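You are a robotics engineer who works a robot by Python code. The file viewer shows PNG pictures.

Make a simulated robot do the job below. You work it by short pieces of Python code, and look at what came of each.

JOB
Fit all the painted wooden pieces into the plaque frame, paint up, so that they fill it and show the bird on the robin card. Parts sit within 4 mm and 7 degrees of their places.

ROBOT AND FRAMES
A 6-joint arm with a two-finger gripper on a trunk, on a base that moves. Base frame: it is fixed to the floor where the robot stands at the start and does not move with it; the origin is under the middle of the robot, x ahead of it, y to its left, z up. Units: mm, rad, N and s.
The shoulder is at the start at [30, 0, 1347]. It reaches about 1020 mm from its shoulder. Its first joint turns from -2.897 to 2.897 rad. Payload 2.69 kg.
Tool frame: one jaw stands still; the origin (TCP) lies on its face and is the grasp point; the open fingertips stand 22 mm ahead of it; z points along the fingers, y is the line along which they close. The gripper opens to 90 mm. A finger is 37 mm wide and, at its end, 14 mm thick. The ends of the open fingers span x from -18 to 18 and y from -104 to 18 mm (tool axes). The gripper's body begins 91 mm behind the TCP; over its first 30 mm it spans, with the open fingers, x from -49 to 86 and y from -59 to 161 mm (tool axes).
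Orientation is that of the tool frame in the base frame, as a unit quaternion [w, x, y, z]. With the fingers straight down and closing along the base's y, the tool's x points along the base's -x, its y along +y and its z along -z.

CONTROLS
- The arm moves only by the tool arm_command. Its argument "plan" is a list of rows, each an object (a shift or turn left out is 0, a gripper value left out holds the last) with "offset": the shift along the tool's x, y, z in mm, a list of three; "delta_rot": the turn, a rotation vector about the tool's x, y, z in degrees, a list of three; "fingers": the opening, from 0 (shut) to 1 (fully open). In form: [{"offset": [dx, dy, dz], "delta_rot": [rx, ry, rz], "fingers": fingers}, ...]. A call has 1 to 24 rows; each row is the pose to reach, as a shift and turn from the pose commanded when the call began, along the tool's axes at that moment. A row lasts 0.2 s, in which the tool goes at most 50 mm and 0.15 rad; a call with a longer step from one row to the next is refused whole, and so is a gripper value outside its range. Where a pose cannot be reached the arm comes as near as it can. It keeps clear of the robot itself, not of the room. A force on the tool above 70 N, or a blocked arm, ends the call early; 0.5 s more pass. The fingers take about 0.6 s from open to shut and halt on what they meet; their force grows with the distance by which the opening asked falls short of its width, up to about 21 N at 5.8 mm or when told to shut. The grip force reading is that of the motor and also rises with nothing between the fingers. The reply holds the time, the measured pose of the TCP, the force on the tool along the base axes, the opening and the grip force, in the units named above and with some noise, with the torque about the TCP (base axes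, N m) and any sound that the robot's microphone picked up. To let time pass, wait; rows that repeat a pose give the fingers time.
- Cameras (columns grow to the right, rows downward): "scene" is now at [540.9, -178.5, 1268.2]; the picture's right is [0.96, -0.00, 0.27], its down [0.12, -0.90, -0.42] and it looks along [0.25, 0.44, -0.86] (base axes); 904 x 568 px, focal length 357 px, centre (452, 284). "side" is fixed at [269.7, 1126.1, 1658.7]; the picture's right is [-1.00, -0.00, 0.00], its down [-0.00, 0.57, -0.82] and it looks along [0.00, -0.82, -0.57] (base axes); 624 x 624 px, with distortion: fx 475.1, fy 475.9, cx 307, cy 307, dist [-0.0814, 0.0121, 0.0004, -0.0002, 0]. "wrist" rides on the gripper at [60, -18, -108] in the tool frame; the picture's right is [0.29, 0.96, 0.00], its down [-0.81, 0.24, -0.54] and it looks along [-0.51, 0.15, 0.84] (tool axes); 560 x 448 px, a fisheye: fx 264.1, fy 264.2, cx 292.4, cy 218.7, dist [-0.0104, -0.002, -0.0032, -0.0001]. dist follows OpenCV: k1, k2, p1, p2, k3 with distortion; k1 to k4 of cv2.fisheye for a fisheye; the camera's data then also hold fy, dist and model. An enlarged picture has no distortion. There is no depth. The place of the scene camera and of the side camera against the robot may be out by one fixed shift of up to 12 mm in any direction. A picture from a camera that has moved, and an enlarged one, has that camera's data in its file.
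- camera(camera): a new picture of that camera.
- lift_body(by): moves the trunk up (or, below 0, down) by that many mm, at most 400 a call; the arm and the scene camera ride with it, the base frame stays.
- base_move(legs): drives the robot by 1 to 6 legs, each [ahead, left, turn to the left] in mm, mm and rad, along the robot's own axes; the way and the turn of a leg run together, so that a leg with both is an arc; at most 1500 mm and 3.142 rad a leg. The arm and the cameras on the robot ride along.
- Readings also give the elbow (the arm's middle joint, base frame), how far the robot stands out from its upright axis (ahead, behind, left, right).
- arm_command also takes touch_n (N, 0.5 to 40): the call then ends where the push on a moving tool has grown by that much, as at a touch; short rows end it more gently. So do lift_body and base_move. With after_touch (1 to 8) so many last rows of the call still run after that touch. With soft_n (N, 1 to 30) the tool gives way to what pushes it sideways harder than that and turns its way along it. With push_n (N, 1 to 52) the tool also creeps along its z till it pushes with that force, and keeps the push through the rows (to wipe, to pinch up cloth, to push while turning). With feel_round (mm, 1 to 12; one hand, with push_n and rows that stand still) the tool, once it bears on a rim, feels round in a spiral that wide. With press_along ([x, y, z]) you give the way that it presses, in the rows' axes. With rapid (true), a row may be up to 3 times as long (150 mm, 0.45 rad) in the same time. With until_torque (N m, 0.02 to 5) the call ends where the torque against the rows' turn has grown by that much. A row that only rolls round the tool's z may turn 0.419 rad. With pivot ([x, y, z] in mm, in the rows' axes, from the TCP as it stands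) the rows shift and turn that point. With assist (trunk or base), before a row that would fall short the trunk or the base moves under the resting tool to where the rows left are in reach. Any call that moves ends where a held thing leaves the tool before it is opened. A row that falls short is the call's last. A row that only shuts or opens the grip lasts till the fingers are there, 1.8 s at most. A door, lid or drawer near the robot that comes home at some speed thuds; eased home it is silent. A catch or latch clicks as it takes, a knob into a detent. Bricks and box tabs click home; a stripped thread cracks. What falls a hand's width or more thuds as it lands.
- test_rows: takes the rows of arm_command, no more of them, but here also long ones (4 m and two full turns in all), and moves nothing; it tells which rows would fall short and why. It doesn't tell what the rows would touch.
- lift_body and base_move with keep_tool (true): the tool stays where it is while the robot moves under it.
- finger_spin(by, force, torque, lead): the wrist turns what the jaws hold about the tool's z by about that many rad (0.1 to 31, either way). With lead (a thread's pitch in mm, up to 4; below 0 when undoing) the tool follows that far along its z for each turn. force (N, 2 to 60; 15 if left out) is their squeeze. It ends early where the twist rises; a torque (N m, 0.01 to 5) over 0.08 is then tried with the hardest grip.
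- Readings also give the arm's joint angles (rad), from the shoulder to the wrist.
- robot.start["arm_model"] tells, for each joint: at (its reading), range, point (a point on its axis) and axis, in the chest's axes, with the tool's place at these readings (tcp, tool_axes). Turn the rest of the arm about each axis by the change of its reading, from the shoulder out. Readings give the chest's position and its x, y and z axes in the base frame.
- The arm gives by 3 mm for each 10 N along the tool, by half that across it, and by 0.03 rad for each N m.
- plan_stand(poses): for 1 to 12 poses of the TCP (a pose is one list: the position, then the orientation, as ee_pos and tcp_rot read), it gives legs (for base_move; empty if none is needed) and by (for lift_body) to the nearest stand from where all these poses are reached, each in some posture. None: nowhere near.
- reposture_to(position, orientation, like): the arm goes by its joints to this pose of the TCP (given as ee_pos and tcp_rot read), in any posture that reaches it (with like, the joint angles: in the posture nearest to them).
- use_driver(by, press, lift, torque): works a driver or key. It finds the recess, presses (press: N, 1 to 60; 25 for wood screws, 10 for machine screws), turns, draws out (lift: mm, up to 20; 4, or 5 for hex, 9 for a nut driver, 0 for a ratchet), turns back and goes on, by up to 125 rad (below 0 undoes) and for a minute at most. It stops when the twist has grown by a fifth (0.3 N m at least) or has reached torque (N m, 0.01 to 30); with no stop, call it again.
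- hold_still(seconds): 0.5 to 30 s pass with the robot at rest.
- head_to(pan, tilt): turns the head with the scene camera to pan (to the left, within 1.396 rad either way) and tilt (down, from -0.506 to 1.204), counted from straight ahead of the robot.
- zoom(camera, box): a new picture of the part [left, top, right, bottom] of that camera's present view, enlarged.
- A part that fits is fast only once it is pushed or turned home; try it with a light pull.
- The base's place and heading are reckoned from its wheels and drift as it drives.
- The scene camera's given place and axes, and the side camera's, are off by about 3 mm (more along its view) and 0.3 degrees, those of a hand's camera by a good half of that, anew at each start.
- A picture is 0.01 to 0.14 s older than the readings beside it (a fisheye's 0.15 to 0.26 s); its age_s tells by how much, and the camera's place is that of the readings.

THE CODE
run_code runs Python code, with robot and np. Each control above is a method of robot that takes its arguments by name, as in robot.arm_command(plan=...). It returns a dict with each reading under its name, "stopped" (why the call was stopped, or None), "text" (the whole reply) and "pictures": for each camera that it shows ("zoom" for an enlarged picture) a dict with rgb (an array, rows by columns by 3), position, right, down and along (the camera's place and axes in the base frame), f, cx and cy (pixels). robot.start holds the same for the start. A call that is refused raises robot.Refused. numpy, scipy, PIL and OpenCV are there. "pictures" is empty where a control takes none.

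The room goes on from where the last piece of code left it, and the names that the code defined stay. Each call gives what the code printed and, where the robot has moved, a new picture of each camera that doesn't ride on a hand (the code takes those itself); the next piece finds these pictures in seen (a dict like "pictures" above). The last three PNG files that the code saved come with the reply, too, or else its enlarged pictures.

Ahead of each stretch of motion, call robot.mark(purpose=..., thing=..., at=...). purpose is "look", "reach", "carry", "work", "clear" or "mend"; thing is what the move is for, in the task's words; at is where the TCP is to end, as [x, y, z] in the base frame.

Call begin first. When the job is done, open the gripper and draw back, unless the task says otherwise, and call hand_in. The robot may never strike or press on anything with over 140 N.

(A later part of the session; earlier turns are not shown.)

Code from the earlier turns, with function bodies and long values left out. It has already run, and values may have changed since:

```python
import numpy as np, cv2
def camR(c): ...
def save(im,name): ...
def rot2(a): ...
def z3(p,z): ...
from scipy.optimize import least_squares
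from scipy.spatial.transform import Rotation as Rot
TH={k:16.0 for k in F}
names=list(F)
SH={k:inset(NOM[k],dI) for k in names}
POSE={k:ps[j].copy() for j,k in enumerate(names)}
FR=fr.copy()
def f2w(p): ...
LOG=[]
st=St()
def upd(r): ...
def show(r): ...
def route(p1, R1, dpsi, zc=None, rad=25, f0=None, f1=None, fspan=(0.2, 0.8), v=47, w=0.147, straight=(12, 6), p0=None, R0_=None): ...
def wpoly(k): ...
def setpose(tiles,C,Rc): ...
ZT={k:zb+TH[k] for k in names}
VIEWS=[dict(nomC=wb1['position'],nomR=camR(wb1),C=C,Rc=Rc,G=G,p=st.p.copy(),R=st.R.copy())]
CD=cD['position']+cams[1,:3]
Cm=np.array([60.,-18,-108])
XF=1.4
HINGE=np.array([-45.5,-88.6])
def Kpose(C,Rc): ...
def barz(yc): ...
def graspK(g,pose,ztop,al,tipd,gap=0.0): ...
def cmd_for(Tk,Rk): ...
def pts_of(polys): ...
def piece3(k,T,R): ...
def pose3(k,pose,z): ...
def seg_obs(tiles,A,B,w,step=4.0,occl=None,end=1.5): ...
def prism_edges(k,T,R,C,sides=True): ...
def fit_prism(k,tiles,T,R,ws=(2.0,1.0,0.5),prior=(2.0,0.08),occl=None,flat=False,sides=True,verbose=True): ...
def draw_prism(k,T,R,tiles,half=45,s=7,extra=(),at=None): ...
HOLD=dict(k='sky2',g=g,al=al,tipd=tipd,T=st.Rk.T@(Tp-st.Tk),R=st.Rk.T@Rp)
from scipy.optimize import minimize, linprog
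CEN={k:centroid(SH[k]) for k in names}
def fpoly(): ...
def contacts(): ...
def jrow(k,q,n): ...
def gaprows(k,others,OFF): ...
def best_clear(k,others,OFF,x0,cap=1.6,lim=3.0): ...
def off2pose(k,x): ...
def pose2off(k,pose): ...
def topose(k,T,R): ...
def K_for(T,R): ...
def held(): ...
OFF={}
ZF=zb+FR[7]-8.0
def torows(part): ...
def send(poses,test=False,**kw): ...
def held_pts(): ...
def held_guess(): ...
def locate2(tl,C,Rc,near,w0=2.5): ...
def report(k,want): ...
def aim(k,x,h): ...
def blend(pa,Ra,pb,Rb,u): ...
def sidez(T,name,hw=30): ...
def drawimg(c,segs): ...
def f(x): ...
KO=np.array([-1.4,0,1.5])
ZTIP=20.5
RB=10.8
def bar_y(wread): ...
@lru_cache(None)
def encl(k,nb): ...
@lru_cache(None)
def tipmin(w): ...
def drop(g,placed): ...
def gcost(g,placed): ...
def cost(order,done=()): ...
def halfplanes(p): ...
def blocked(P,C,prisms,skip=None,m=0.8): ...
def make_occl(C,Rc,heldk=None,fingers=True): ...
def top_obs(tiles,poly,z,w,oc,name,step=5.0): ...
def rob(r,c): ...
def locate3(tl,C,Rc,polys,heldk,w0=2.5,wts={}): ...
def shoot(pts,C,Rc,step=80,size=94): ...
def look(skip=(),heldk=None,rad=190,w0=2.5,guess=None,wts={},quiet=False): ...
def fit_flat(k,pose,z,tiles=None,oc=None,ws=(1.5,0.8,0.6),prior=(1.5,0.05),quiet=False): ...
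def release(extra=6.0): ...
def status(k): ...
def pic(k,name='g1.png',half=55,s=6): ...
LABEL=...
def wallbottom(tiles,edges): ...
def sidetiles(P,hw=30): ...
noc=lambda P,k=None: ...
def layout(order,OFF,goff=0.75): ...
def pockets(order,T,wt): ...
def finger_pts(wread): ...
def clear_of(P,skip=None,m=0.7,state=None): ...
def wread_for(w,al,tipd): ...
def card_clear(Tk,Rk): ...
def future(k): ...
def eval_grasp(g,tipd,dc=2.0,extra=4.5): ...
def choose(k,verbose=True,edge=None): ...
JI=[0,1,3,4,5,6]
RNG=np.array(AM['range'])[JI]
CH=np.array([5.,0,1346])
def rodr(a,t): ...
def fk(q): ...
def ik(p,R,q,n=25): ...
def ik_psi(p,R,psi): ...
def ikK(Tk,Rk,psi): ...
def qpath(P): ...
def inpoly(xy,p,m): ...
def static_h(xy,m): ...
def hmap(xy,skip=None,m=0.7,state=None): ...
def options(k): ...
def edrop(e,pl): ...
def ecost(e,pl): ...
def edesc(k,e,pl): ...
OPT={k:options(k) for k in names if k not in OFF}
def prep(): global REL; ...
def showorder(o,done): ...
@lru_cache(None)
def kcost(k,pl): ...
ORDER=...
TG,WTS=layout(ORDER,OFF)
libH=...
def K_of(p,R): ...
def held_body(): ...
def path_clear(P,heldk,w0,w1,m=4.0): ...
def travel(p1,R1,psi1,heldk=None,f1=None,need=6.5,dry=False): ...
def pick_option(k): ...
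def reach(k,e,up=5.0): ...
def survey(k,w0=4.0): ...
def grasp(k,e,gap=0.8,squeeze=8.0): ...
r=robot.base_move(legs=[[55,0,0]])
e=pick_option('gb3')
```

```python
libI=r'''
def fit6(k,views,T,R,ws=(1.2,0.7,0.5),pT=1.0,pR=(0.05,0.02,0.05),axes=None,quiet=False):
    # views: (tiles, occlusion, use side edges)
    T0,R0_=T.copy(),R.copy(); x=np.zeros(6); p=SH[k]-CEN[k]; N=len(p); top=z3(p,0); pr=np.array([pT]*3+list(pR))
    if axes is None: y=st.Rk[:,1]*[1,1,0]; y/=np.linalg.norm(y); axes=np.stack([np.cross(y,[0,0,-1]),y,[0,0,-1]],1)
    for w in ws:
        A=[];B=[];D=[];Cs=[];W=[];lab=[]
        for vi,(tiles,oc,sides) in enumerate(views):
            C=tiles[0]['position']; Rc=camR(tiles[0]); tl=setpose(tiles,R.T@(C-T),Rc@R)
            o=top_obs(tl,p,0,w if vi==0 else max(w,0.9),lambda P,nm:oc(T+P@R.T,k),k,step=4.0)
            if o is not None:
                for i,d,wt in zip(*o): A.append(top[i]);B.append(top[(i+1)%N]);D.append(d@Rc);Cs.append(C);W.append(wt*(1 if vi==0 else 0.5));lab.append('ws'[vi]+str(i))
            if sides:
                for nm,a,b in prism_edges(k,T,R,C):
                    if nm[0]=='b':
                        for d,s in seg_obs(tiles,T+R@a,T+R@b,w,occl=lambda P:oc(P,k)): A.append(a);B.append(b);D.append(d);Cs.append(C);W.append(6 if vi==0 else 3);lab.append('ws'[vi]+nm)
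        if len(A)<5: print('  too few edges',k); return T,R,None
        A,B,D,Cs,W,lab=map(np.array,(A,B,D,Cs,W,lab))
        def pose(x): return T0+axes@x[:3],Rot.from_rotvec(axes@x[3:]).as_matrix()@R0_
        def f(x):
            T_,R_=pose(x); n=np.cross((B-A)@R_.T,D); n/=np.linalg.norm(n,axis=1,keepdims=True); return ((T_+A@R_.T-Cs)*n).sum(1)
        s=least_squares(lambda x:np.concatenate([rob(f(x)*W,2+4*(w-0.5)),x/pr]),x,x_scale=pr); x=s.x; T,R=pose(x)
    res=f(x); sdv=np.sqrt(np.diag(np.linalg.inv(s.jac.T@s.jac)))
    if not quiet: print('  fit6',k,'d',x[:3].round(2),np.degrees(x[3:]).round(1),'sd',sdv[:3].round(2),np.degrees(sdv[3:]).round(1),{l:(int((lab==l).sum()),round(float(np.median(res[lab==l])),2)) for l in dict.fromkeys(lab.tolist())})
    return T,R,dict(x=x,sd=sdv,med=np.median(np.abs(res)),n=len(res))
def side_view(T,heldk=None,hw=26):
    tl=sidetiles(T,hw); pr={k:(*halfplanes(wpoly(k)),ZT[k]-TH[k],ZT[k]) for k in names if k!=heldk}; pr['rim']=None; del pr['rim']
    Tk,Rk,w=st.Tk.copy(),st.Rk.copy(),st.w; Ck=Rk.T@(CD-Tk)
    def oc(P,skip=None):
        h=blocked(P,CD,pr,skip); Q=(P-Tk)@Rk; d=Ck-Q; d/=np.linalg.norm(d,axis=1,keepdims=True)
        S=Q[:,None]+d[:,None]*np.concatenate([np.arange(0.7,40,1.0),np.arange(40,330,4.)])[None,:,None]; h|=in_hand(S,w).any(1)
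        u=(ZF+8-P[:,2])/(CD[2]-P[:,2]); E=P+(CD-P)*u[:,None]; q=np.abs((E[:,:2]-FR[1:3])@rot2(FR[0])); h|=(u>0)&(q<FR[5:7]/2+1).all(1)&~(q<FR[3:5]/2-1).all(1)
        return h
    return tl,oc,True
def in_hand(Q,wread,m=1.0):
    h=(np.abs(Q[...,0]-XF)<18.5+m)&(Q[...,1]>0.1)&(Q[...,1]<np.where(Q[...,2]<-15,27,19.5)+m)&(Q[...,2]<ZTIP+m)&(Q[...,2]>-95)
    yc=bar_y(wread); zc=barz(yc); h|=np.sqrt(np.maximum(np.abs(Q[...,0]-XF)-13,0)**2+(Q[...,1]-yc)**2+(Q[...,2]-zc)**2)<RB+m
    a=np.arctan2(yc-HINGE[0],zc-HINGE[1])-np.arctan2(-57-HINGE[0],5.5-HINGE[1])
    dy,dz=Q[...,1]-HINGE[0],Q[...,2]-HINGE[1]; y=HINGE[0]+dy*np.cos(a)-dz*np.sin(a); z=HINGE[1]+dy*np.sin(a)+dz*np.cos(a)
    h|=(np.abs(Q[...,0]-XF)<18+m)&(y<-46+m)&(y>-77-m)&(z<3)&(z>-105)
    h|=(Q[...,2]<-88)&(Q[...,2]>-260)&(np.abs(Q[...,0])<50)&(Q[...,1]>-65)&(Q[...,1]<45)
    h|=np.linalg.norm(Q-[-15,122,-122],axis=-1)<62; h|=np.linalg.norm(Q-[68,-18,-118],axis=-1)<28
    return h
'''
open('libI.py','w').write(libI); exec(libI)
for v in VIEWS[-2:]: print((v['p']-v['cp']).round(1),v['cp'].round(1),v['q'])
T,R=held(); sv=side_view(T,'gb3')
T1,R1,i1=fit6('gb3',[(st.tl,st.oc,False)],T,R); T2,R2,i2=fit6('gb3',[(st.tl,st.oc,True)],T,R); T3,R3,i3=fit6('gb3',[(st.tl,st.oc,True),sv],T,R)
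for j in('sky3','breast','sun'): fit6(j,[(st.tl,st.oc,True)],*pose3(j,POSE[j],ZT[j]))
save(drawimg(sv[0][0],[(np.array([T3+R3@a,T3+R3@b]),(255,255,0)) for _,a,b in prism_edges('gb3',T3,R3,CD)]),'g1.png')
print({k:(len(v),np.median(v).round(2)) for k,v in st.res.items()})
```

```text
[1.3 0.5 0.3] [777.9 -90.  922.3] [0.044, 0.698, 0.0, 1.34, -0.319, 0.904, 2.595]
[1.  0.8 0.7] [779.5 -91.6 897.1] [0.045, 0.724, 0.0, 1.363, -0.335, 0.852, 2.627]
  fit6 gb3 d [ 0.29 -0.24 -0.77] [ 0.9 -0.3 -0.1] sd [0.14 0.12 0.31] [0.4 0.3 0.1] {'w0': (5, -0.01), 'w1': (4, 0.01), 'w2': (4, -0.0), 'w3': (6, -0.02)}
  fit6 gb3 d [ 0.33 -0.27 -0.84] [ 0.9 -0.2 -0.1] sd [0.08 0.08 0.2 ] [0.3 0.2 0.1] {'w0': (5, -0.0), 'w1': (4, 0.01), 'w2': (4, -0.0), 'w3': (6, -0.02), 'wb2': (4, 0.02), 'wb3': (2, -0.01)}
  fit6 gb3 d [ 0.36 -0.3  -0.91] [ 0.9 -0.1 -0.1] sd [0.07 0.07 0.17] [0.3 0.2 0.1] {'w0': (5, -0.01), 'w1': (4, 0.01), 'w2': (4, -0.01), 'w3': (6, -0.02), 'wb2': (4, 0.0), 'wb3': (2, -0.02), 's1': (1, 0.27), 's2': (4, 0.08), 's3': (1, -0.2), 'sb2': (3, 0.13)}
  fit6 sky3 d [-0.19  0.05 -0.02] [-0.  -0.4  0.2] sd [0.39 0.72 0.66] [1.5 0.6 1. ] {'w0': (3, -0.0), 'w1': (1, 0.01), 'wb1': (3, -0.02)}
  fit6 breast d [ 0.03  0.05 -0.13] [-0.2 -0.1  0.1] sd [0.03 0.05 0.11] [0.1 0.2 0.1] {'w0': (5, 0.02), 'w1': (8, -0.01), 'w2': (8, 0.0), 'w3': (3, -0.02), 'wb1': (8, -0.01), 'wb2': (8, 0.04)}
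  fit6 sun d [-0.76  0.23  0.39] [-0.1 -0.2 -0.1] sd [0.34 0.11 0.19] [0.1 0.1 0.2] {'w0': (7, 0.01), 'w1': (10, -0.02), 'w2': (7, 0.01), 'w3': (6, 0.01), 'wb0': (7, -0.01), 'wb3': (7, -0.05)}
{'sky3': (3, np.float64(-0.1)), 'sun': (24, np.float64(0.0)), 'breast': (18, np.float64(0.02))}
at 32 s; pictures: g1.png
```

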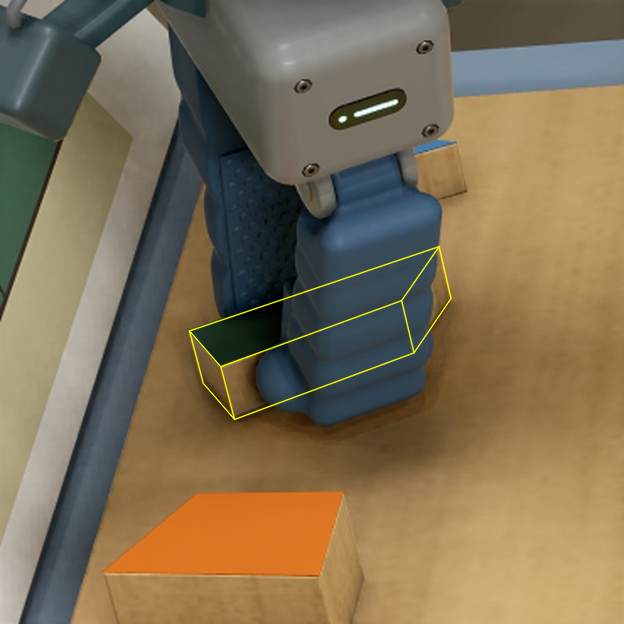

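```python
libJ=r'''
def sethold(T,R): HOLD['T'],HOLD['R']=st.Rk.T@(T-st.Tk),st.Rk.T@R
def obst(k,x,m=3.5):
    po=off2pose(k,x); P=np.vstack([pts_of({0:(SH[k]@rot2(po[0]).T+po[1:],0)})[:,:2],SH[k]@rot2(po[0]).T+po[1:]]); return hmap(P,k,m).max()-ZF
def replan(k):
    global TG,WTS
    TG,WTS=layout(ORDER,OFF); xi,c=best_clear(k,set(OFF),OFF,TG[k],cap=1.8,lim=3.5); return xi,c
def carry(k,up=5.0):
    xi,c=replan(k); h=max(obst(k,xi),4)+up; HOLD['xi']=xi; print(f' insert at {xi.round(2)} clear {c:.2f} final {TG[k].round(2)} hover {h:.1f}')
    p1,R1=aim(k,xi,h); robot.mark(purpose='carry',thing=LABEL[k],at=aim(k,TG[k],0)[0].round(0).tolist())
    return travel(p1,R1,HOLD['e']['psi1'],heldk=k)
def check(k,w0=4.0,side=True,refit=True):
    look(heldk=k,w0=w0)
    if not st.ok: look(heldk=k,w0=6.0,guess=(st.Tk,st.Rk))
    if not st.ok: raise RuntimeError('lost')
    if refit:
        T,R=held(); v=[(st.tl,st.oc,True)]+([side_view(T,k)] if side else [])
        T,R,inf=fit6(k,v,T,R,pT=0.3,pR=(0.012,0.008,0.012))
        if inf is not None and inf['med']<0.08: sethold(T,R)
    return gaps_now(k)
def gaps_now(k):
    T,R=held(); x=pose2off(k,topose(k,T-R[:,2]*TH[k],R)); b=piece3(k,T,R)[:,2]-TH[k]*R[2,2]-ZF; A,b_,lab=gaprows(k,set(OFF),OFF); gp=A@x+b_
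    fc=clear_of(st.Tk+np.vstack(finger_pts(st.w+3.8))@st.Rk.T,k,0.8)
    print(' held',k,'off',x.round(2),'final',TG[k].round(2),'bottom %.1f..%.1f'%(b.min(),b.max()),'tilt',np.degrees(R[:2,2]).round(1),'finger %.1f'%fc,[(l,round(float(v),2)) for l,v in zip(lab,gp)])
    return x,b,gp
def rel_height(k,x,marg=0.6):
    Tk,Rk=K_for(*pose3(k,off2pose(k,x),ZF+TH[k])); return max(0,marg-clear_of(Tk+np.vstack(finger_pts(st.w)+finger_pts(st.w+3.8))@Rk.T,k,0.9))
def moveheld(k,steps,settle=2,**kw):
    rows=[(*aim(k,x,h),None) for x,h in steps]; r=send(rows+[rows[-1]]*settle,**kw); show(r); return r
'''
open('libJ.py','w').write(libJ); exec(libJ)
sethold(T3,R3); carry('gb3'); check('gb3'); pic('gb3')
```

```text
insert at [-1.06  1.01 -0.01] clear 1.77 final [ 0.11 -0.33  0.02] hover 13.0
travel rows 20 rapid True dpsi 241 zc+28 clear 11.5 card 59 q6min 0.62 lim 0.37
t 37.0 p [492.7, 45.9, 914.3] psi 189.12 tilt [-19.31  -3.72] w 20.3 ff 17.6 F [0.9, -0.1, 0.0] stop None
look: off guess [ 1.7  -1.26 -0.64] [-0.25 -0.16  0.12] n 105 med 0.07 sd [0.05 0.02 0.05] nom [3.6 5.8 8.7]  
  fit6 gb3 d [0.   0.08 0.05] [0.5 0.2 0.2] sd [0.05 0.04 0.1 ] [0.3 0.1 0.1] {'w0': (5, -0.02), 'w1': (4, 0.06), 'w2': (4, 0.01), 'w3': (8, -0.02), 'wb2': (4, 0.02), 'wb3': (2, 0.08), 's0': (5, 0.4), 's1': (4, -0.28), 's2': (1, -0.01), 's3': (9, 0.11), 'sb0': (6, 0.16)}
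 held gb3 off [0.57 2.56 0.05] final [ 0.11 -0.33  0.02] bottom 12.2..12.5 tilt [-0.2  0.3] finger 12.5 [('frame', 3.24), ('frame', 3.38), ('frame', 0.12), ('frame', 0.21)]
at 37 s; pictures: scene, side, g1.png
```

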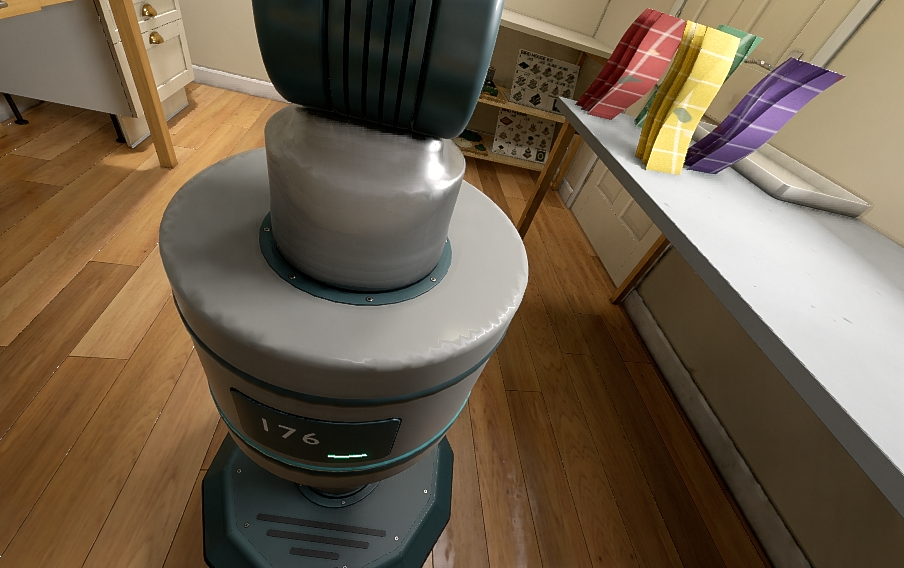

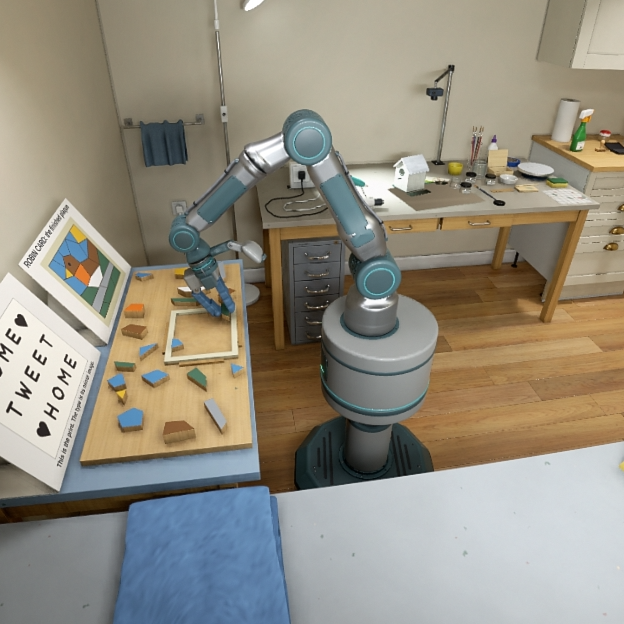

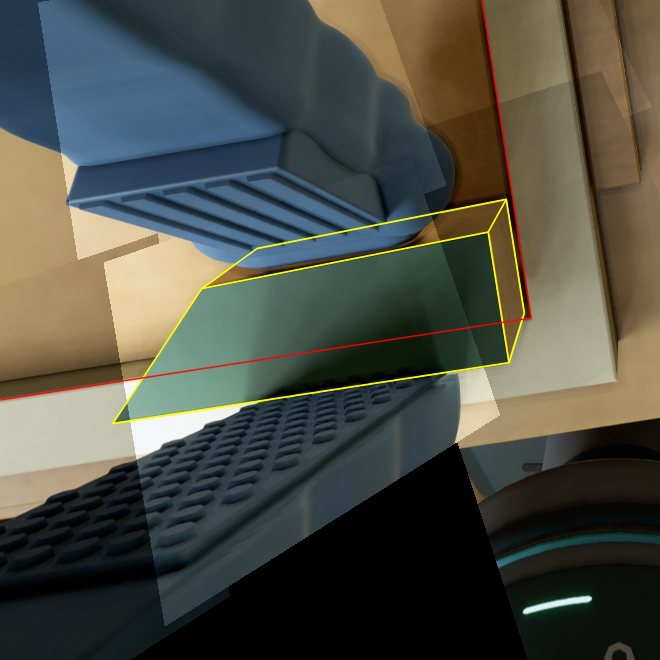

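```python
k='gb3'; xi=HOLD['xi']; moveheld(k,[(xi,11),(xi,7),(xi,3),(xi,1.2)]); check(k,w0=1.5,refit=False); print(rel_height(k,TG[k]))
save(np.zeros((8,8,3),np.uint8),'g1.png')
```

```text
t 38.2 p [490.1, 47.3, 905.2] psi 189.15 tilt [-19.18  -3.55] w 20.3 ff 17.1 F [-0.3, 0.0, -0.2] stop None
look: off guess [0.48 0.93 0.45] [-0.22 -0.21  0.  ] n 98 med 0.06 sd [0.04 0.02 0.04] nom [4.5 5.6 7.2]  
 held gb3 off [-1.79  1.71 -0.01] final [ 0.11 -0.33  0.02] bottom 1.5..1.8 tilt [-0.2  0.2] finger 1.4 [('frame', 2.47), ('frame', 2.47), ('frame', 2.5), ('frame', 2.55)]
0.7075903464056864
at 38 s; pictures: scene, side, g1.png
```

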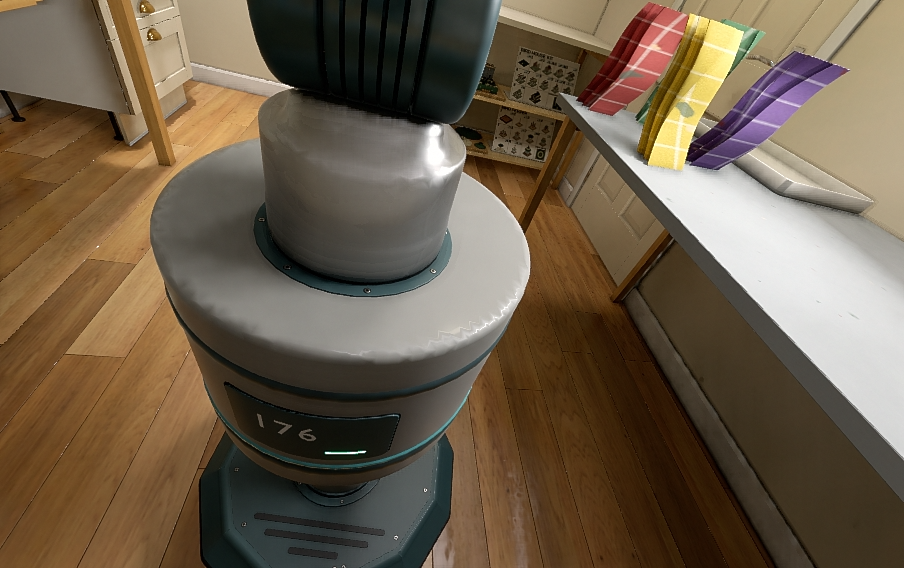

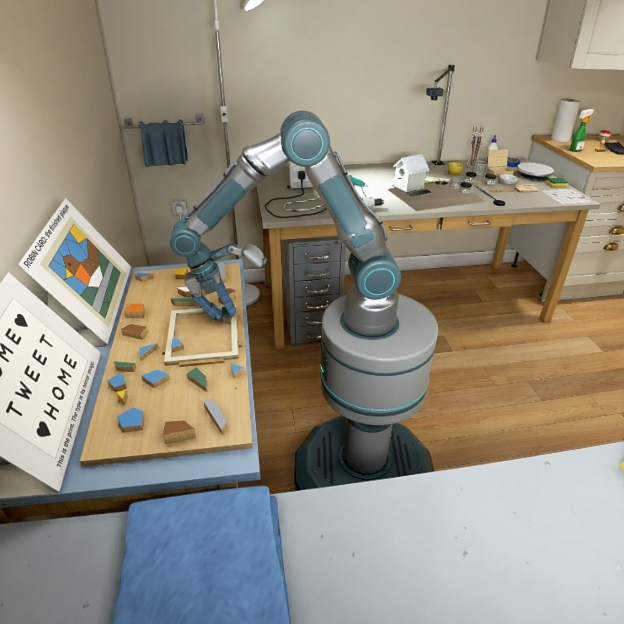

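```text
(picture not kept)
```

```python
def jstats(a,b,ch=None):
    if ch is not None: keep=CH.copy(); CH[:]=ch
    qa=np.array(a['q'])[JI]; qb=np.array(b['q'])[JI]
    ca,_=ik(a['cp'],a['cR'],qa,60); cb,_=ik(b['cp'],b['cR'],qb,60)
    Ta,Ra=Kpose(a['C'],a['Rc']); Tb,Rb=Kpose(b['C'],b['Rc']); J=fk(qb)[2]
    dcmd=np.linalg.solve(J,np.concatenate([b['cp']-a['cp'],200*Rot.from_matrix(b['cR']@a['cR'].T).as_rotvec()]))
    dtrue=np.linalg.solve(J,np.concatenate([(Tb-Rb@KO)-(Ta-Ra@KO),200*Rot.from_matrix(Rb@Ra.T).as_rotvec()]))
    print('cmd ',(dcmd*1000).round(1),'\n true-cmd',((dtrue-dcmd)*1000).round(1),' enc-cmd',((qb-qa-dcmd)*1000).round(1))
    if ch is not None: CH[:]=keep
for i in range(len(VIEWS)-1):
    a,b=VIEWS[i],VIEWS[i+1]
    if a.get('stale') or b.get('stale'): continue
    d=np.linalg.norm(a['cp']-b['cp'])
    if 0<d<40: print(i,round(d,1)); jstats(a,b,None if a['q'][1]<1 else [5,0,1346])
for v in VIEWS:
    if v.get('stale'): continue
    q=np.array(v['q'])[JI]; print(((q-ik(v['cp'],v['cR'],q,60)[0])*1000).round(0),(v['p']-v['cp']).round(1),(v['C']-v['nomC']).round(1),np.degrees(Rot.from_matrix(v['Rc'].T@v['nomR']).as_rotvec()).round(2),(v['nomC']-v['p']-v['R']@Cm).round(1))
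```

```text
6 2.3
cmd  [ -1.6  -2.3  -1.9 -25.8   4.3  22.7] 
 true-cmd [-0.3  4.6 -7.9  6.6  8.5 -4.5]  enc-cmd [-0.4  4.3 -6.1 -4.2  7.7  5.3]
10 25.3
cmd  [  1.3  29.5  19.  -18.4 -49.   28.1] 
 true-cmd [-1.8 -1.4  2.1  2.1 -0.4  5.4]  enc-cmd [-0.3 -3.5  4.   2.4 -3.   3.9]
12 11.4
cmd  [ -0.5  15.2  13.1   5.6 -26.2  -0.9] 
 true-cmd [-3.7 -1.3 -0.2 -3.  -1.6  6.2]  enc-cmd [-2.5 -3.2  0.9 -3.6  0.2  3.9]
[  26.  727. -250. -155. -482.  137.] [0.2 1.7 2.3] [4.  3.  7.8] [-0.    0.07  0.04] [ 0.4 -2.7  1.4]
[  26.  729. -253. -176. -474.  161.] [1.2 1.  0.6] [4.3 1.7 9. ] [0.1  0.16 0.06] [-0.4 -0.8  0.7]
[  26.  729. -253. -176. -474.  161.] [1.2 1.  0.6] [4.2 1.6 9. ] [0.13 0.15 0.06] [-0.4 -0.8  0.7]
[  26.  729. -253. -169. -474.  154.] [1.5 0.9 0.6] [4.2 1.8 8.8] [0.05 0.11 0.1 ] [-0.6 -0.7  0.7]
[ -7. -15.  13.  -4.   3.   6.] [1.3 0.5 0.3] [2.9 1.9 7.1] [0.16 0.07 0.04] [-2.5 -0.   2. ]
[ -7. -18.  16.  -3.   0.  11.] [1.  0.8 0.7] [2.3 2.9 7.6] [0.25 0.14 0.07] [-2.2  0.5  1.1]
[-8. -8.  6.  4.  6.  8.] [ 0.8  0.8 -0.9] [3.6 5.8 8.7] [-0.   -0.17  0.19] [-1.6 -0.8  1. ]
[-10. -11.   7.   0.   6.  12.] [-0.1  1.   1.2] [4.5 5.6 7.2] [ 0.05 -0.28  0.12] [-1.1  0.3  1. ]
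at 38 s; pictures: none, as the robot has not moved
```

```python
def snug(k,gap=0.15,lim=1.0):
    # target nudged towards the walls and neighbours it is packed against
    A,b,_=gaprows(k,set(OFF),OFF); x0=TG[k]
    if len(b)==0 or WTS[k]: return x0
    F_,fb,fl=gaprows(k,set(names)-set(OFF)-{k},TG); base=F_@x0+fb
    s=minimize(lambda x:((A@x+b-gap)**2).sum()+0.5*((x-x0)**2).sum()+6*(np.minimum(F_@x+fb-base,0)**2).sum(),x0,constraints=dict(type='ineq',fun=lambda x:A@x+b-min(gap,(A@x0+b).min())),method='SLSQP'); return s.x
xt=snug(k); print(xt); h=rel_height(k,xt,0.3)
moveheld(k,[(xt,h+0.2),(xt,h)]); x,b,gp=check(k,w0=1.5,refit=False)
save(np.zeros((8,8,3),np.uint8),'g1.png')
```

```text
[ 0.17908492 -0.37156391  0.01103858]
t 39.1 p [487.7, 44.6, 902.7] psi 189.43 tilt [-19.22  -2.94] w 20.3 ff 17.4 F [0.0, 0.9, -0.5] stop None
look: off guess [ 0.17 -0.73 -0.1 ] [ 0.32 -0.13  0.01] n 95 med 0.08 sd [0.04 0.02 0.04] nom [3.5 5.8 7.6]  
 held gb3 off [ 0.78 -0.23  0.01] final [ 0.11 -0.33  0.02] bottom 0.1..0.5 tilt [-0.1 -0.3] finger 0.3 [('frame', 0.49), ('frame', 0.55), ('frame', -0.08), ('frame', -0.01)]
at 39 s; pictures: scene, side, g1.png
```

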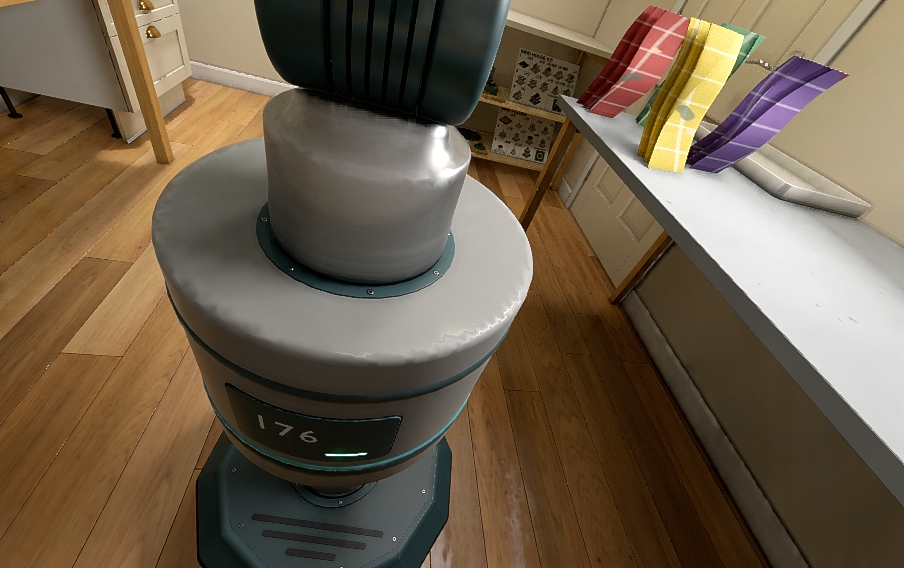

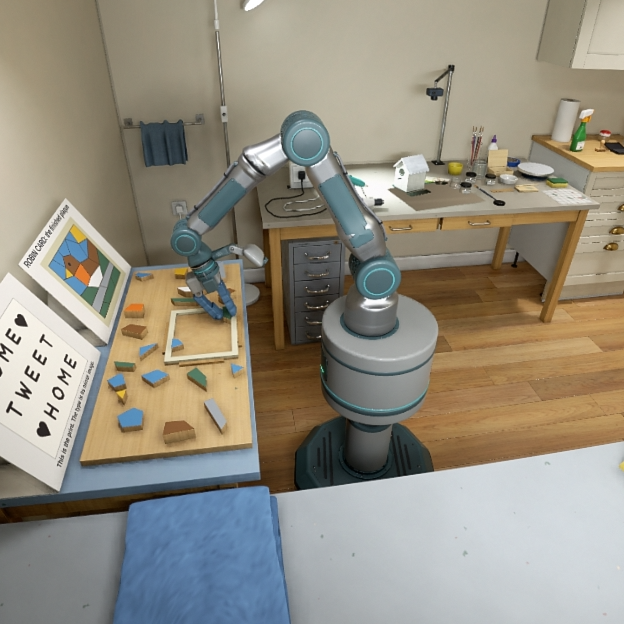

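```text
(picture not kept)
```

```python
release(3.8); pic('gb3')
assert np.abs(OFF['gb3']-TG['gb3']).max()<1.2
k='skyTL'; e=pick_option(k); reach(k,e); survey(k); pic(k,'g2.png')
```

```text
t 40.1 p [487.6, 44.7, 902.6] psi 189.41 tilt [-19.36  -3.11] w 23.9 ff 0.1 F [0.0, 0.2, -0.9] stop None
look: off guess [-0.06  0.11 -0.12] [-0.04  0.04 -0.01] n 95 med 0.08 sd [0.04 0.02 0.05] nom [3.4 5.8 7.7]  
  flat gb3 d [0.3  0.24] 0.30deg sd [0.02 0.03] 0.06 {0: (5, -0.07), 1: (4, -0.07), 2: (4, -0.04), 3: (11, -0.0)}
  placed gb3 off [0.58 0.1  0.17] target [ 0.11 -0.33  0.02] gaps [('frame', 0.62), ('frame', 1.04), ('frame', 0.07), ('frame', 0.25)]
skyTL: e2F vert0 s8 w41.5 xc1 com-6 marg7 tip7.5 lean10 pick2.8 card58 drop0.0 psi 139>30 
travel rows 12 rapid False dpsi -50 zc+30 clear 11.0 card 70 q6min 1.15 lim 0.61
t 44.0 p [695.9, 322.1, 924.0] psi 139.51 tilt [-7.96  6.64] w 44.8 ff 0.1 F [-1.1, -0.7, 0.5] stop None
look: off guess [-0.92 -0.86  1.33] [-0.25  0.12  0.26] n 169 med 0.06 sd [0.02 0.02 0.04] nom [5.2 4.9 8.9]  
  flat skyTL d [ 0.03 -0.07] -0.08deg sd [0.02 0.02] 0.11 {0: (8, 0.03), 1: (1, 0.06), 2: (6, 0.05), 3: (7, 0.02), 4: (5, 0.06)}
at 44 s; pictures: scene, side, g1.png, g2.png
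```

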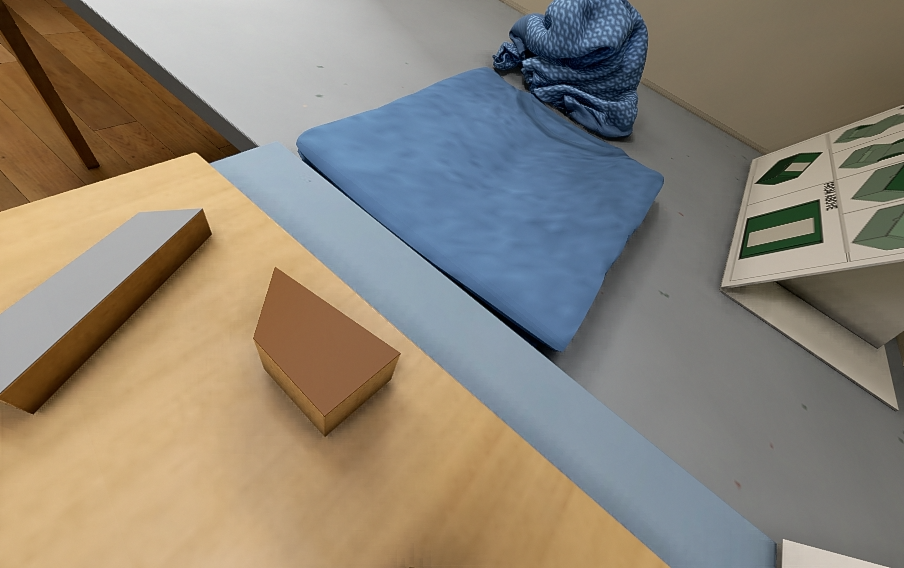

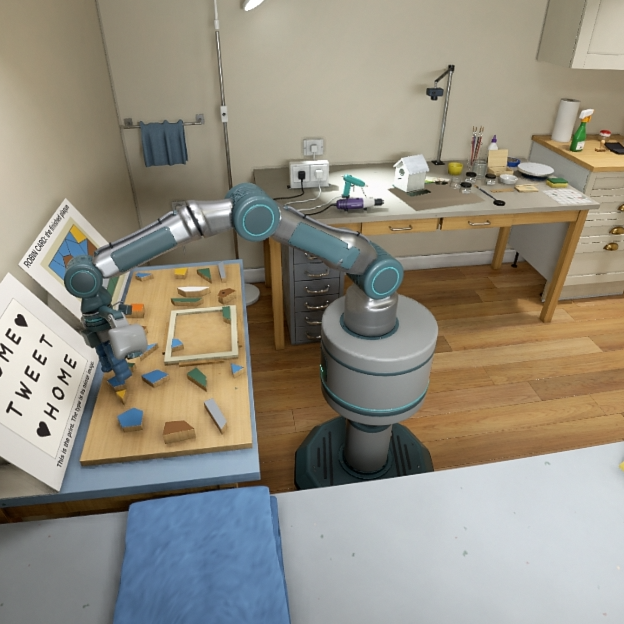

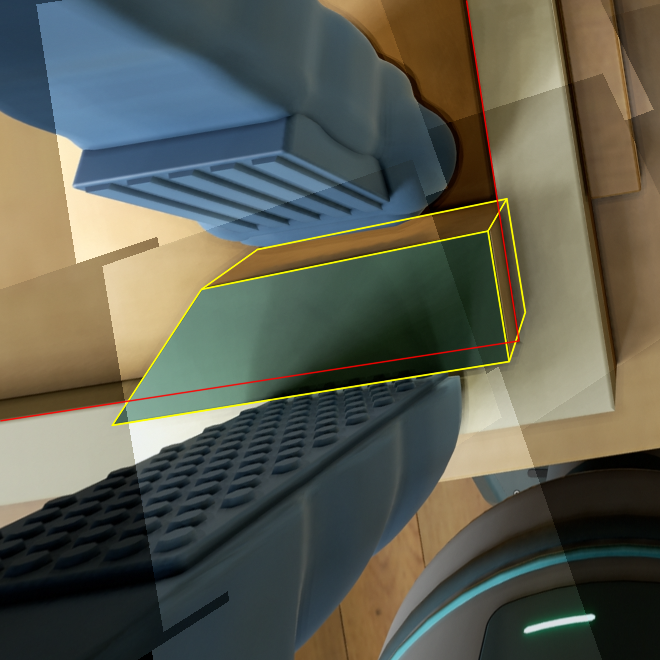

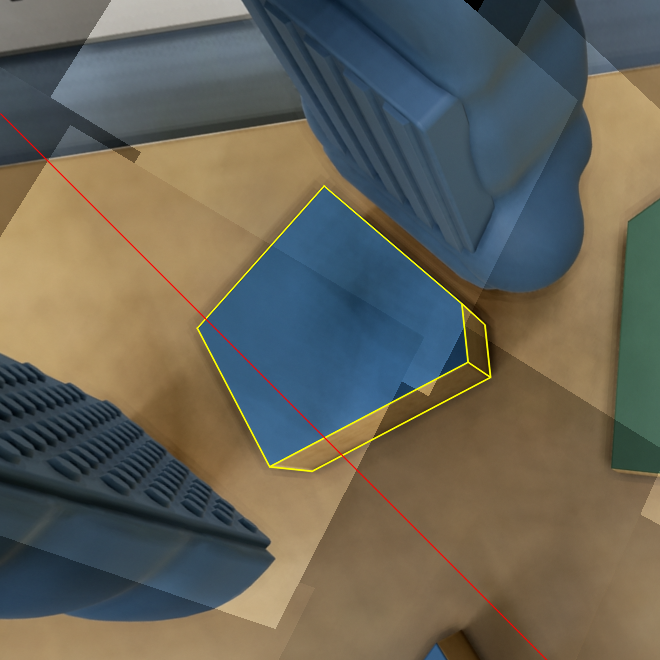

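```python
libK=r'''
def grasp(k,e,gap=1.2,squeeze=8.0):
    Tk,Rk=graspK(e['g'],POSE[k],ZT[k],e['al'],e['tipd'],gap); p1,R1=cmd_for(Tk,Rk); h=st.cp[2]-p1[2]; pa,Ra=st.cp*[1,1,0]+[0,0,p1[2]],st.cR
    rows=[(p1+(pa-p1)*u+[0,0,v],blend(p1,R1,pa,Ra,u)[1],None) for u,v in((0.45,h-1),(0.08,h-4),(0,h*0.55),(0,h*0.27),(0,h*0.08),(0,0))]; f=max(0,e['wc']-squeeze)/90
    r=send(rows+[(p1,R1,None)]+[(p1,R1,f)]*3); show(r); print('  expected w %.1f'%e['wc'])
    look(skip=[k],w0=2.0); print('  K err',((st.Tk-Tk)@Rk).round(2),'dz %.2f'%(st.Tk-Tk)[2])
    n=rot2(POSE[k][0])@e['g']['n']; po=POSE[k].copy(); po[1:]+=n*(gap+(st.Tk-Tk)[:2]@n)
    po,inf=fit_flat(k,po,ZT[k],ws=(2.0,1.0,0.6)); T,R=pose3(k,po,ZT[k]); POSE[k]=po
    T,R,inf=fit6(k,[(st.tl,st.oc,True),side_view(T,k)],T,R)
    HOLD.clear(); HOLD.update(k=k,e=e); sethold(T,R)
    print('  in K',((piece3(k,T,R)-st.Tk)@st.Rk).round(1).tolist())
    if abs(st.w-e['wc'])>2.5 or inf is None or inf['med']>0.09 or np.abs(np.degrees(inf['x'][3:5])).max()>4: raise RuntimeError('odd grasp')
def pic(k,name='g1.png',half=55,s=5):
    T,R=pose3(k,POSE[k],ZT[k]) if HOLD.get('k')!=k or k in OFF else held()
    near=lambda P:np.linalg.norm(P[:,:2]-T[:2],axis=1).min()<70
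    ex=[(z3(wpoly(j),ZT[j]),(0,255,0)) for j in OFF if j!=k]; fp=z3(f2w(fpoly()),ZF+8)
    ex+=[(np.array([a+(b-a)*u,a+(b-a)*(u+0.1)]),(255,0,0)) for a,b in zip(fp,np.roll(fp,-1,0)) for u in np.arange(0,1,0.1)]
    save(draw_prism(k,T,R,st.tl,half,s,extra=[x for x in ex if near(x[0])]),name)
'''
open('libK.py','w').write(libK); exec(libK)
grasp(k,e); pic(k); carry(k); check(k); pic(k,'g2.png')
```

```text
t 46.5 p [696.2, 322.3, 896.3] psi 139.12 tilt [-7.88  6.81] w 40.3 ff 21.6 F [0.3, 1.1, 0.9] stop None
  expected w 40.9
look: off guess [ 0.9  -1.54 -1.  ] [-0.07  0.06 -0.24] n 141 med 0.06 sd [0.02 0.02 0.05] nom [4.9 5.2 8.7]  
  K err [ 0.59 -1.83  0.69] dz -1.00
  flat skyTL d [-0.29  0.32] 0.35deg sd [0.03 0.03] 0.14 {0: (7, 0.04), 1: (1, 0.06), 2: (1, 0.08), 3: (7, 0.04), 4: (4, 0.01)}
  fit6 skyTL d [ 0.03 -0.03 -0.06] [ 0.2 -0.4  0.1] sd [0.04 0.07 0.08] [0.4 0.2 0.2] {'w0': (7, 0.0), 'w2': (1, 0.04), 'w3': (7, -0.04), 'w4': (4, 0.03), 'wb0': (8, -0.17), 's3': (7, 0.0), 'sb3': (7, -0.1)}
  in K [[2.2, 1.8, 12.2], [15.7, -32.5, 5.9], [8.5, -39.0, 4.6], [-21.7, -38.7, 4.4], [-22.0, -7.5, 10.2]]
 insert at [ 0.14 -3.17 -0.01] clear 0.85 final [-0.45  0.16 -0.01] hover 21.0
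travel rows 16 rapid False dpsi -109 zc+31 clear 8.8 card 60 q6min 0.73 lim 0.68
t 50.3 p [601.0, 224.3, 923.5] psi 29.91 tilt [8.58 5.72] w 40.3 ff 20.5 F [0.0, 0.0, -1.0] stop None
look: off guess [-1.89  0.62  0.2 ] [0.29 0.13 0.38] n 215 med 0.05 sd [0.02 0.01 0.01] nom [4.1 2.  8.6]  
  fit6 skyTL d [-0.01  0.04  0.13] [-0.3  0.2 -0. ] sd [0.06 0.07 0.1 ] [0.3 0.2 0.2] {'w0': (7, -0.01), 'w2': (1, 0.02), 'w3': (7, -0.1), 'w4': (4, 0.04), 'wb0': (8, -0.05), 's0': (6, 0.13), 's1': (1, 0.05), 's2': (1, 0.2), 's3': (6, 0.05), 'sb0': (7, -0.18), 'sb1': (1, 0.03)}
 held skyTL off [-0.9  -4.81  0.21] final [-0.45  0.16 -0.01] bottom 20.8..21.3 tilt [-0.  -0.7] finger 20.5 [('sky2', 2.3), ('sky2', 2.5), ('frame', -0.34), ('frame', -0.06), ('frame', 5.52), ('frame', 5.6)]
at 50 s; pictures: scene, side, g1.png, g2.png
```

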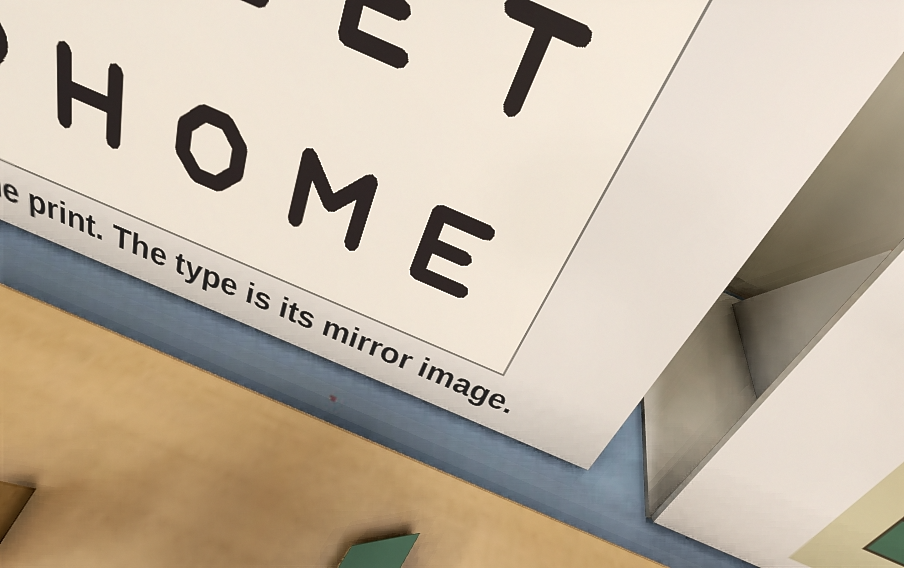

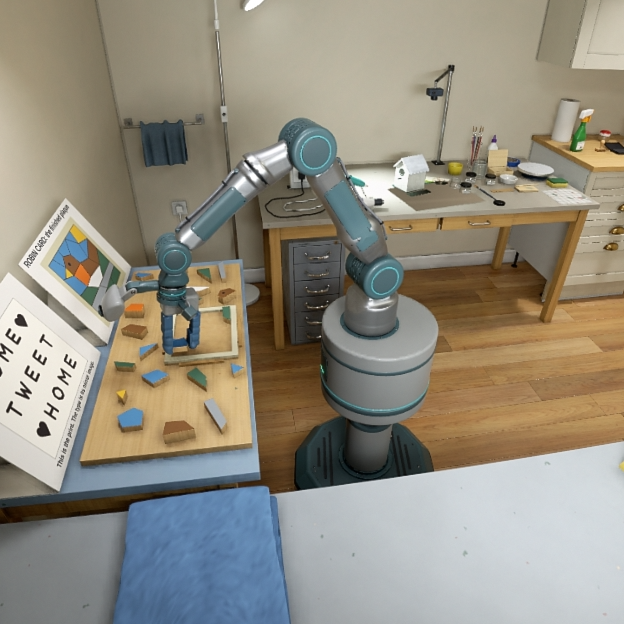

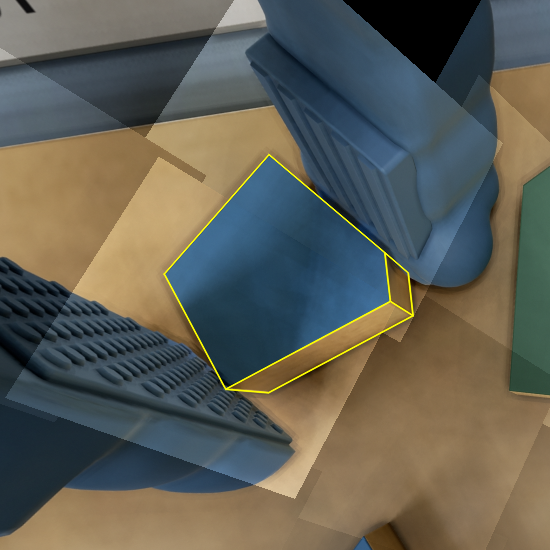

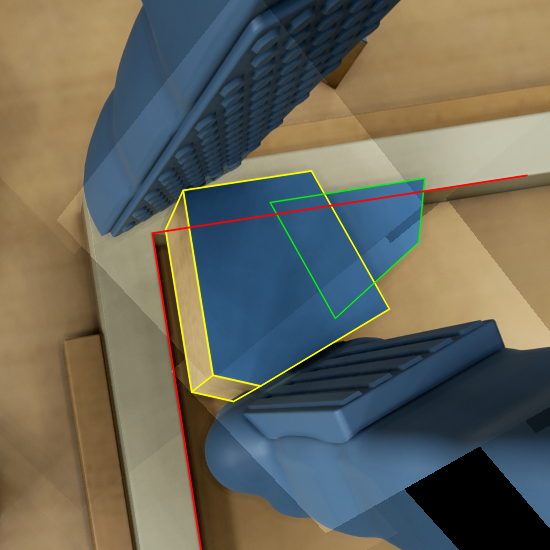

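```python
def jerr(v):
    q=np.array(v['q'])[JI]; qc,_=ik(v['cp'],v['cR'],q,80); Tk,Rk=Kpose(v['C'],v['Rc'])
    return qc,np.linalg.solve(fk(qc)[2],np.concatenate([Tk-Rk@KO-v['cp']-[4.2,3.5,8.8],200*Rot.from_matrix(Rk@v['cR'].T).as_rotvec()])),Tk-Rk@KO-v['cp']
prev=None
for v in VIEWS[10:]:
    qc,d,dp=jerr(v); print('dq',None if prev is None else ((qc-prev)*1000).round(0),'err',(d*1000).round(1),dp.round(1)); prev=qc
print([ (r_['chest position'],r_['robot x, y, heading'],r_['trunk travel left (down, up)'][0]) for r_ in LOG[-10:]])
```

```text
dq None err [ 0.5 -4.2  1.6  5.1  5.3 -9.5] [ 2.6  3.9 10.6]
dq [  1.  28.  20. -17. -49.  27.] err [-1.3 -5.8  4.2  7.6  4.4 -4.5] [ 2.2  5.6 10.6]
dq [ -169.  -361.   582.   305.   323. -4219.] err [-1.9 -1.9 -0.7  0.5  3.2 -1.2] [ 3.9  4.3 10. ]
dq [ -0.  15.  13.   6. -26.  -1.] err [-5.6 -3.3 -0.8 -2.5  1.5  4.9] [ 4.4  5.3 10.5]
dq [ 6.  0.  5.  2. -2. -9.] err [-1.6 -4.7  0.9  1.5 -1.8 -2.3] [ 4.5  4.5 10.3]
dq [ 0. -0. -0. -0.  0.  0.] err [-2.1 -4.1  0.7  1.2 -1.3 -1.4] [ 4.5  4.6 10.2]
dq [-314.  485. -962.  188.  213. 1134.] err [-2.  -3.5 -1.2 -3.9  4.2 -3.3] [ 3.6  3.8 11.6]
dq [ -0.  19.  34.   6. -56.  -6.] err [ 0.4 -1.8 -1.7 -4.5  4.1 -1.1] [ 4.5  2.2 10.6]
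dq [  37. -486.  797. -118. -573. 1887.] err [  1.5  -5.9   3.4   5.1   3.4 -14.3] [ 2.6  2.9 10.8]
[([57.2, 1.1, 999.9], [51.0, -0.5, -0.001], -68.0), ([57.5, 0.2, 998.7], [50.9, -0.5, -0.001], -68.0), ([57.6, 0.2, 998.7], [50.9, -0.5, -0.001], -68.0), ([56.4, 0.2, 998.4], [50.9, -0.5, -0.001], -68.0), ([56.4, 0.2, 998.4], [50.9, -0.5, -0.001], -68.0), ([56.4, 0.4, 998.4], [50.9, -0.5, -0.001], -68.0), ([56.4, 0.2, 998.4], [50.9, -0.6, -0.001], -68.0), ([57.2, 1.2, 998.4], [50.9, -0.5, -0.001], -68.0), ([57.1, 1.2, 998.4], [50.9, -0.5, -0.001], -68.0), ([56.9, 1.4, 998.0], [50.9, -0.5, -0.001], -68.0)]
at 50 s; pictures: none, as the robot has not moved
```

```python
xi,c=best_clear(k,set(OFF),OFF,TG[k],cap=1.8,lim=8.5); print(xi,c,rel_height(k,xi),rel_height(k,TG[k]))
x2,c2=best_clear(k,set(OFF),OFF,TG[k],cap=1.8,lim=3.0); print(x2,c2)
x0=gaps_now(k)[0]; hr=max(rel_height(k,xi),rel_height(k,x2))+1.0
moveheld(k,[((x0+xi)/2,20),(xi,18),(xi,13),(xi,7),(xi*.85+x2*.15,hr+1.5),(xi*.45+x2*.55,hr+.3),(xi*.1+x2*.9,hr),(x2,hr)]); x,b,gp=check(k,w0=2,refit=False); pic(k)
```

```text
[ 1.04477608e+00 -8.17217289e+00 -6.50009527e-03] 1.7529897573525115 1.0393092315228842 1.1239074144278676
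[ 0.0485952 -2.6721729 -0.0065001] 0.7580005858463356
 held skyTL off [-0.9  -4.81  0.21] final [-0.45  0.16 -0.01] bottom 20.8..21.3 tilt [-0.  -0.7] finger 20.5 [('sky2', 2.3), ('sky2', 2.5), ('frame', -0.34), ('frame', -0.06), ('frame', 5.52), ('frame', 5.6)]
t 52.3 p [604.8, 222.0, 905.1] psi 29.43 tilt [8.88 5.26] w 40.3 ff 20.5 F [0.9, 0.1, 0.1] stop None
look: off guess [ 0.58 -0.6  -0.67] [ 0.04  0.11 -0.27] n 183 med 0.05 sd [0.02 0.01 0.02] nom [5.2 2.  8.2]  
 held skyTL off [ 0.63 -2.29 -0.15] final [-0.45  0.16 -0.01] bottom 1.4..1.5 tilt [ 0.1 -0. ] finger 0.9 [('sky2', 0.19), ('sky2', 0.02), ('frame', 1.43), ('frame', 1.25), ('frame', 3.13), ('frame', 2.9)]
at 52 s; pictures: scene, side, g1.png
```

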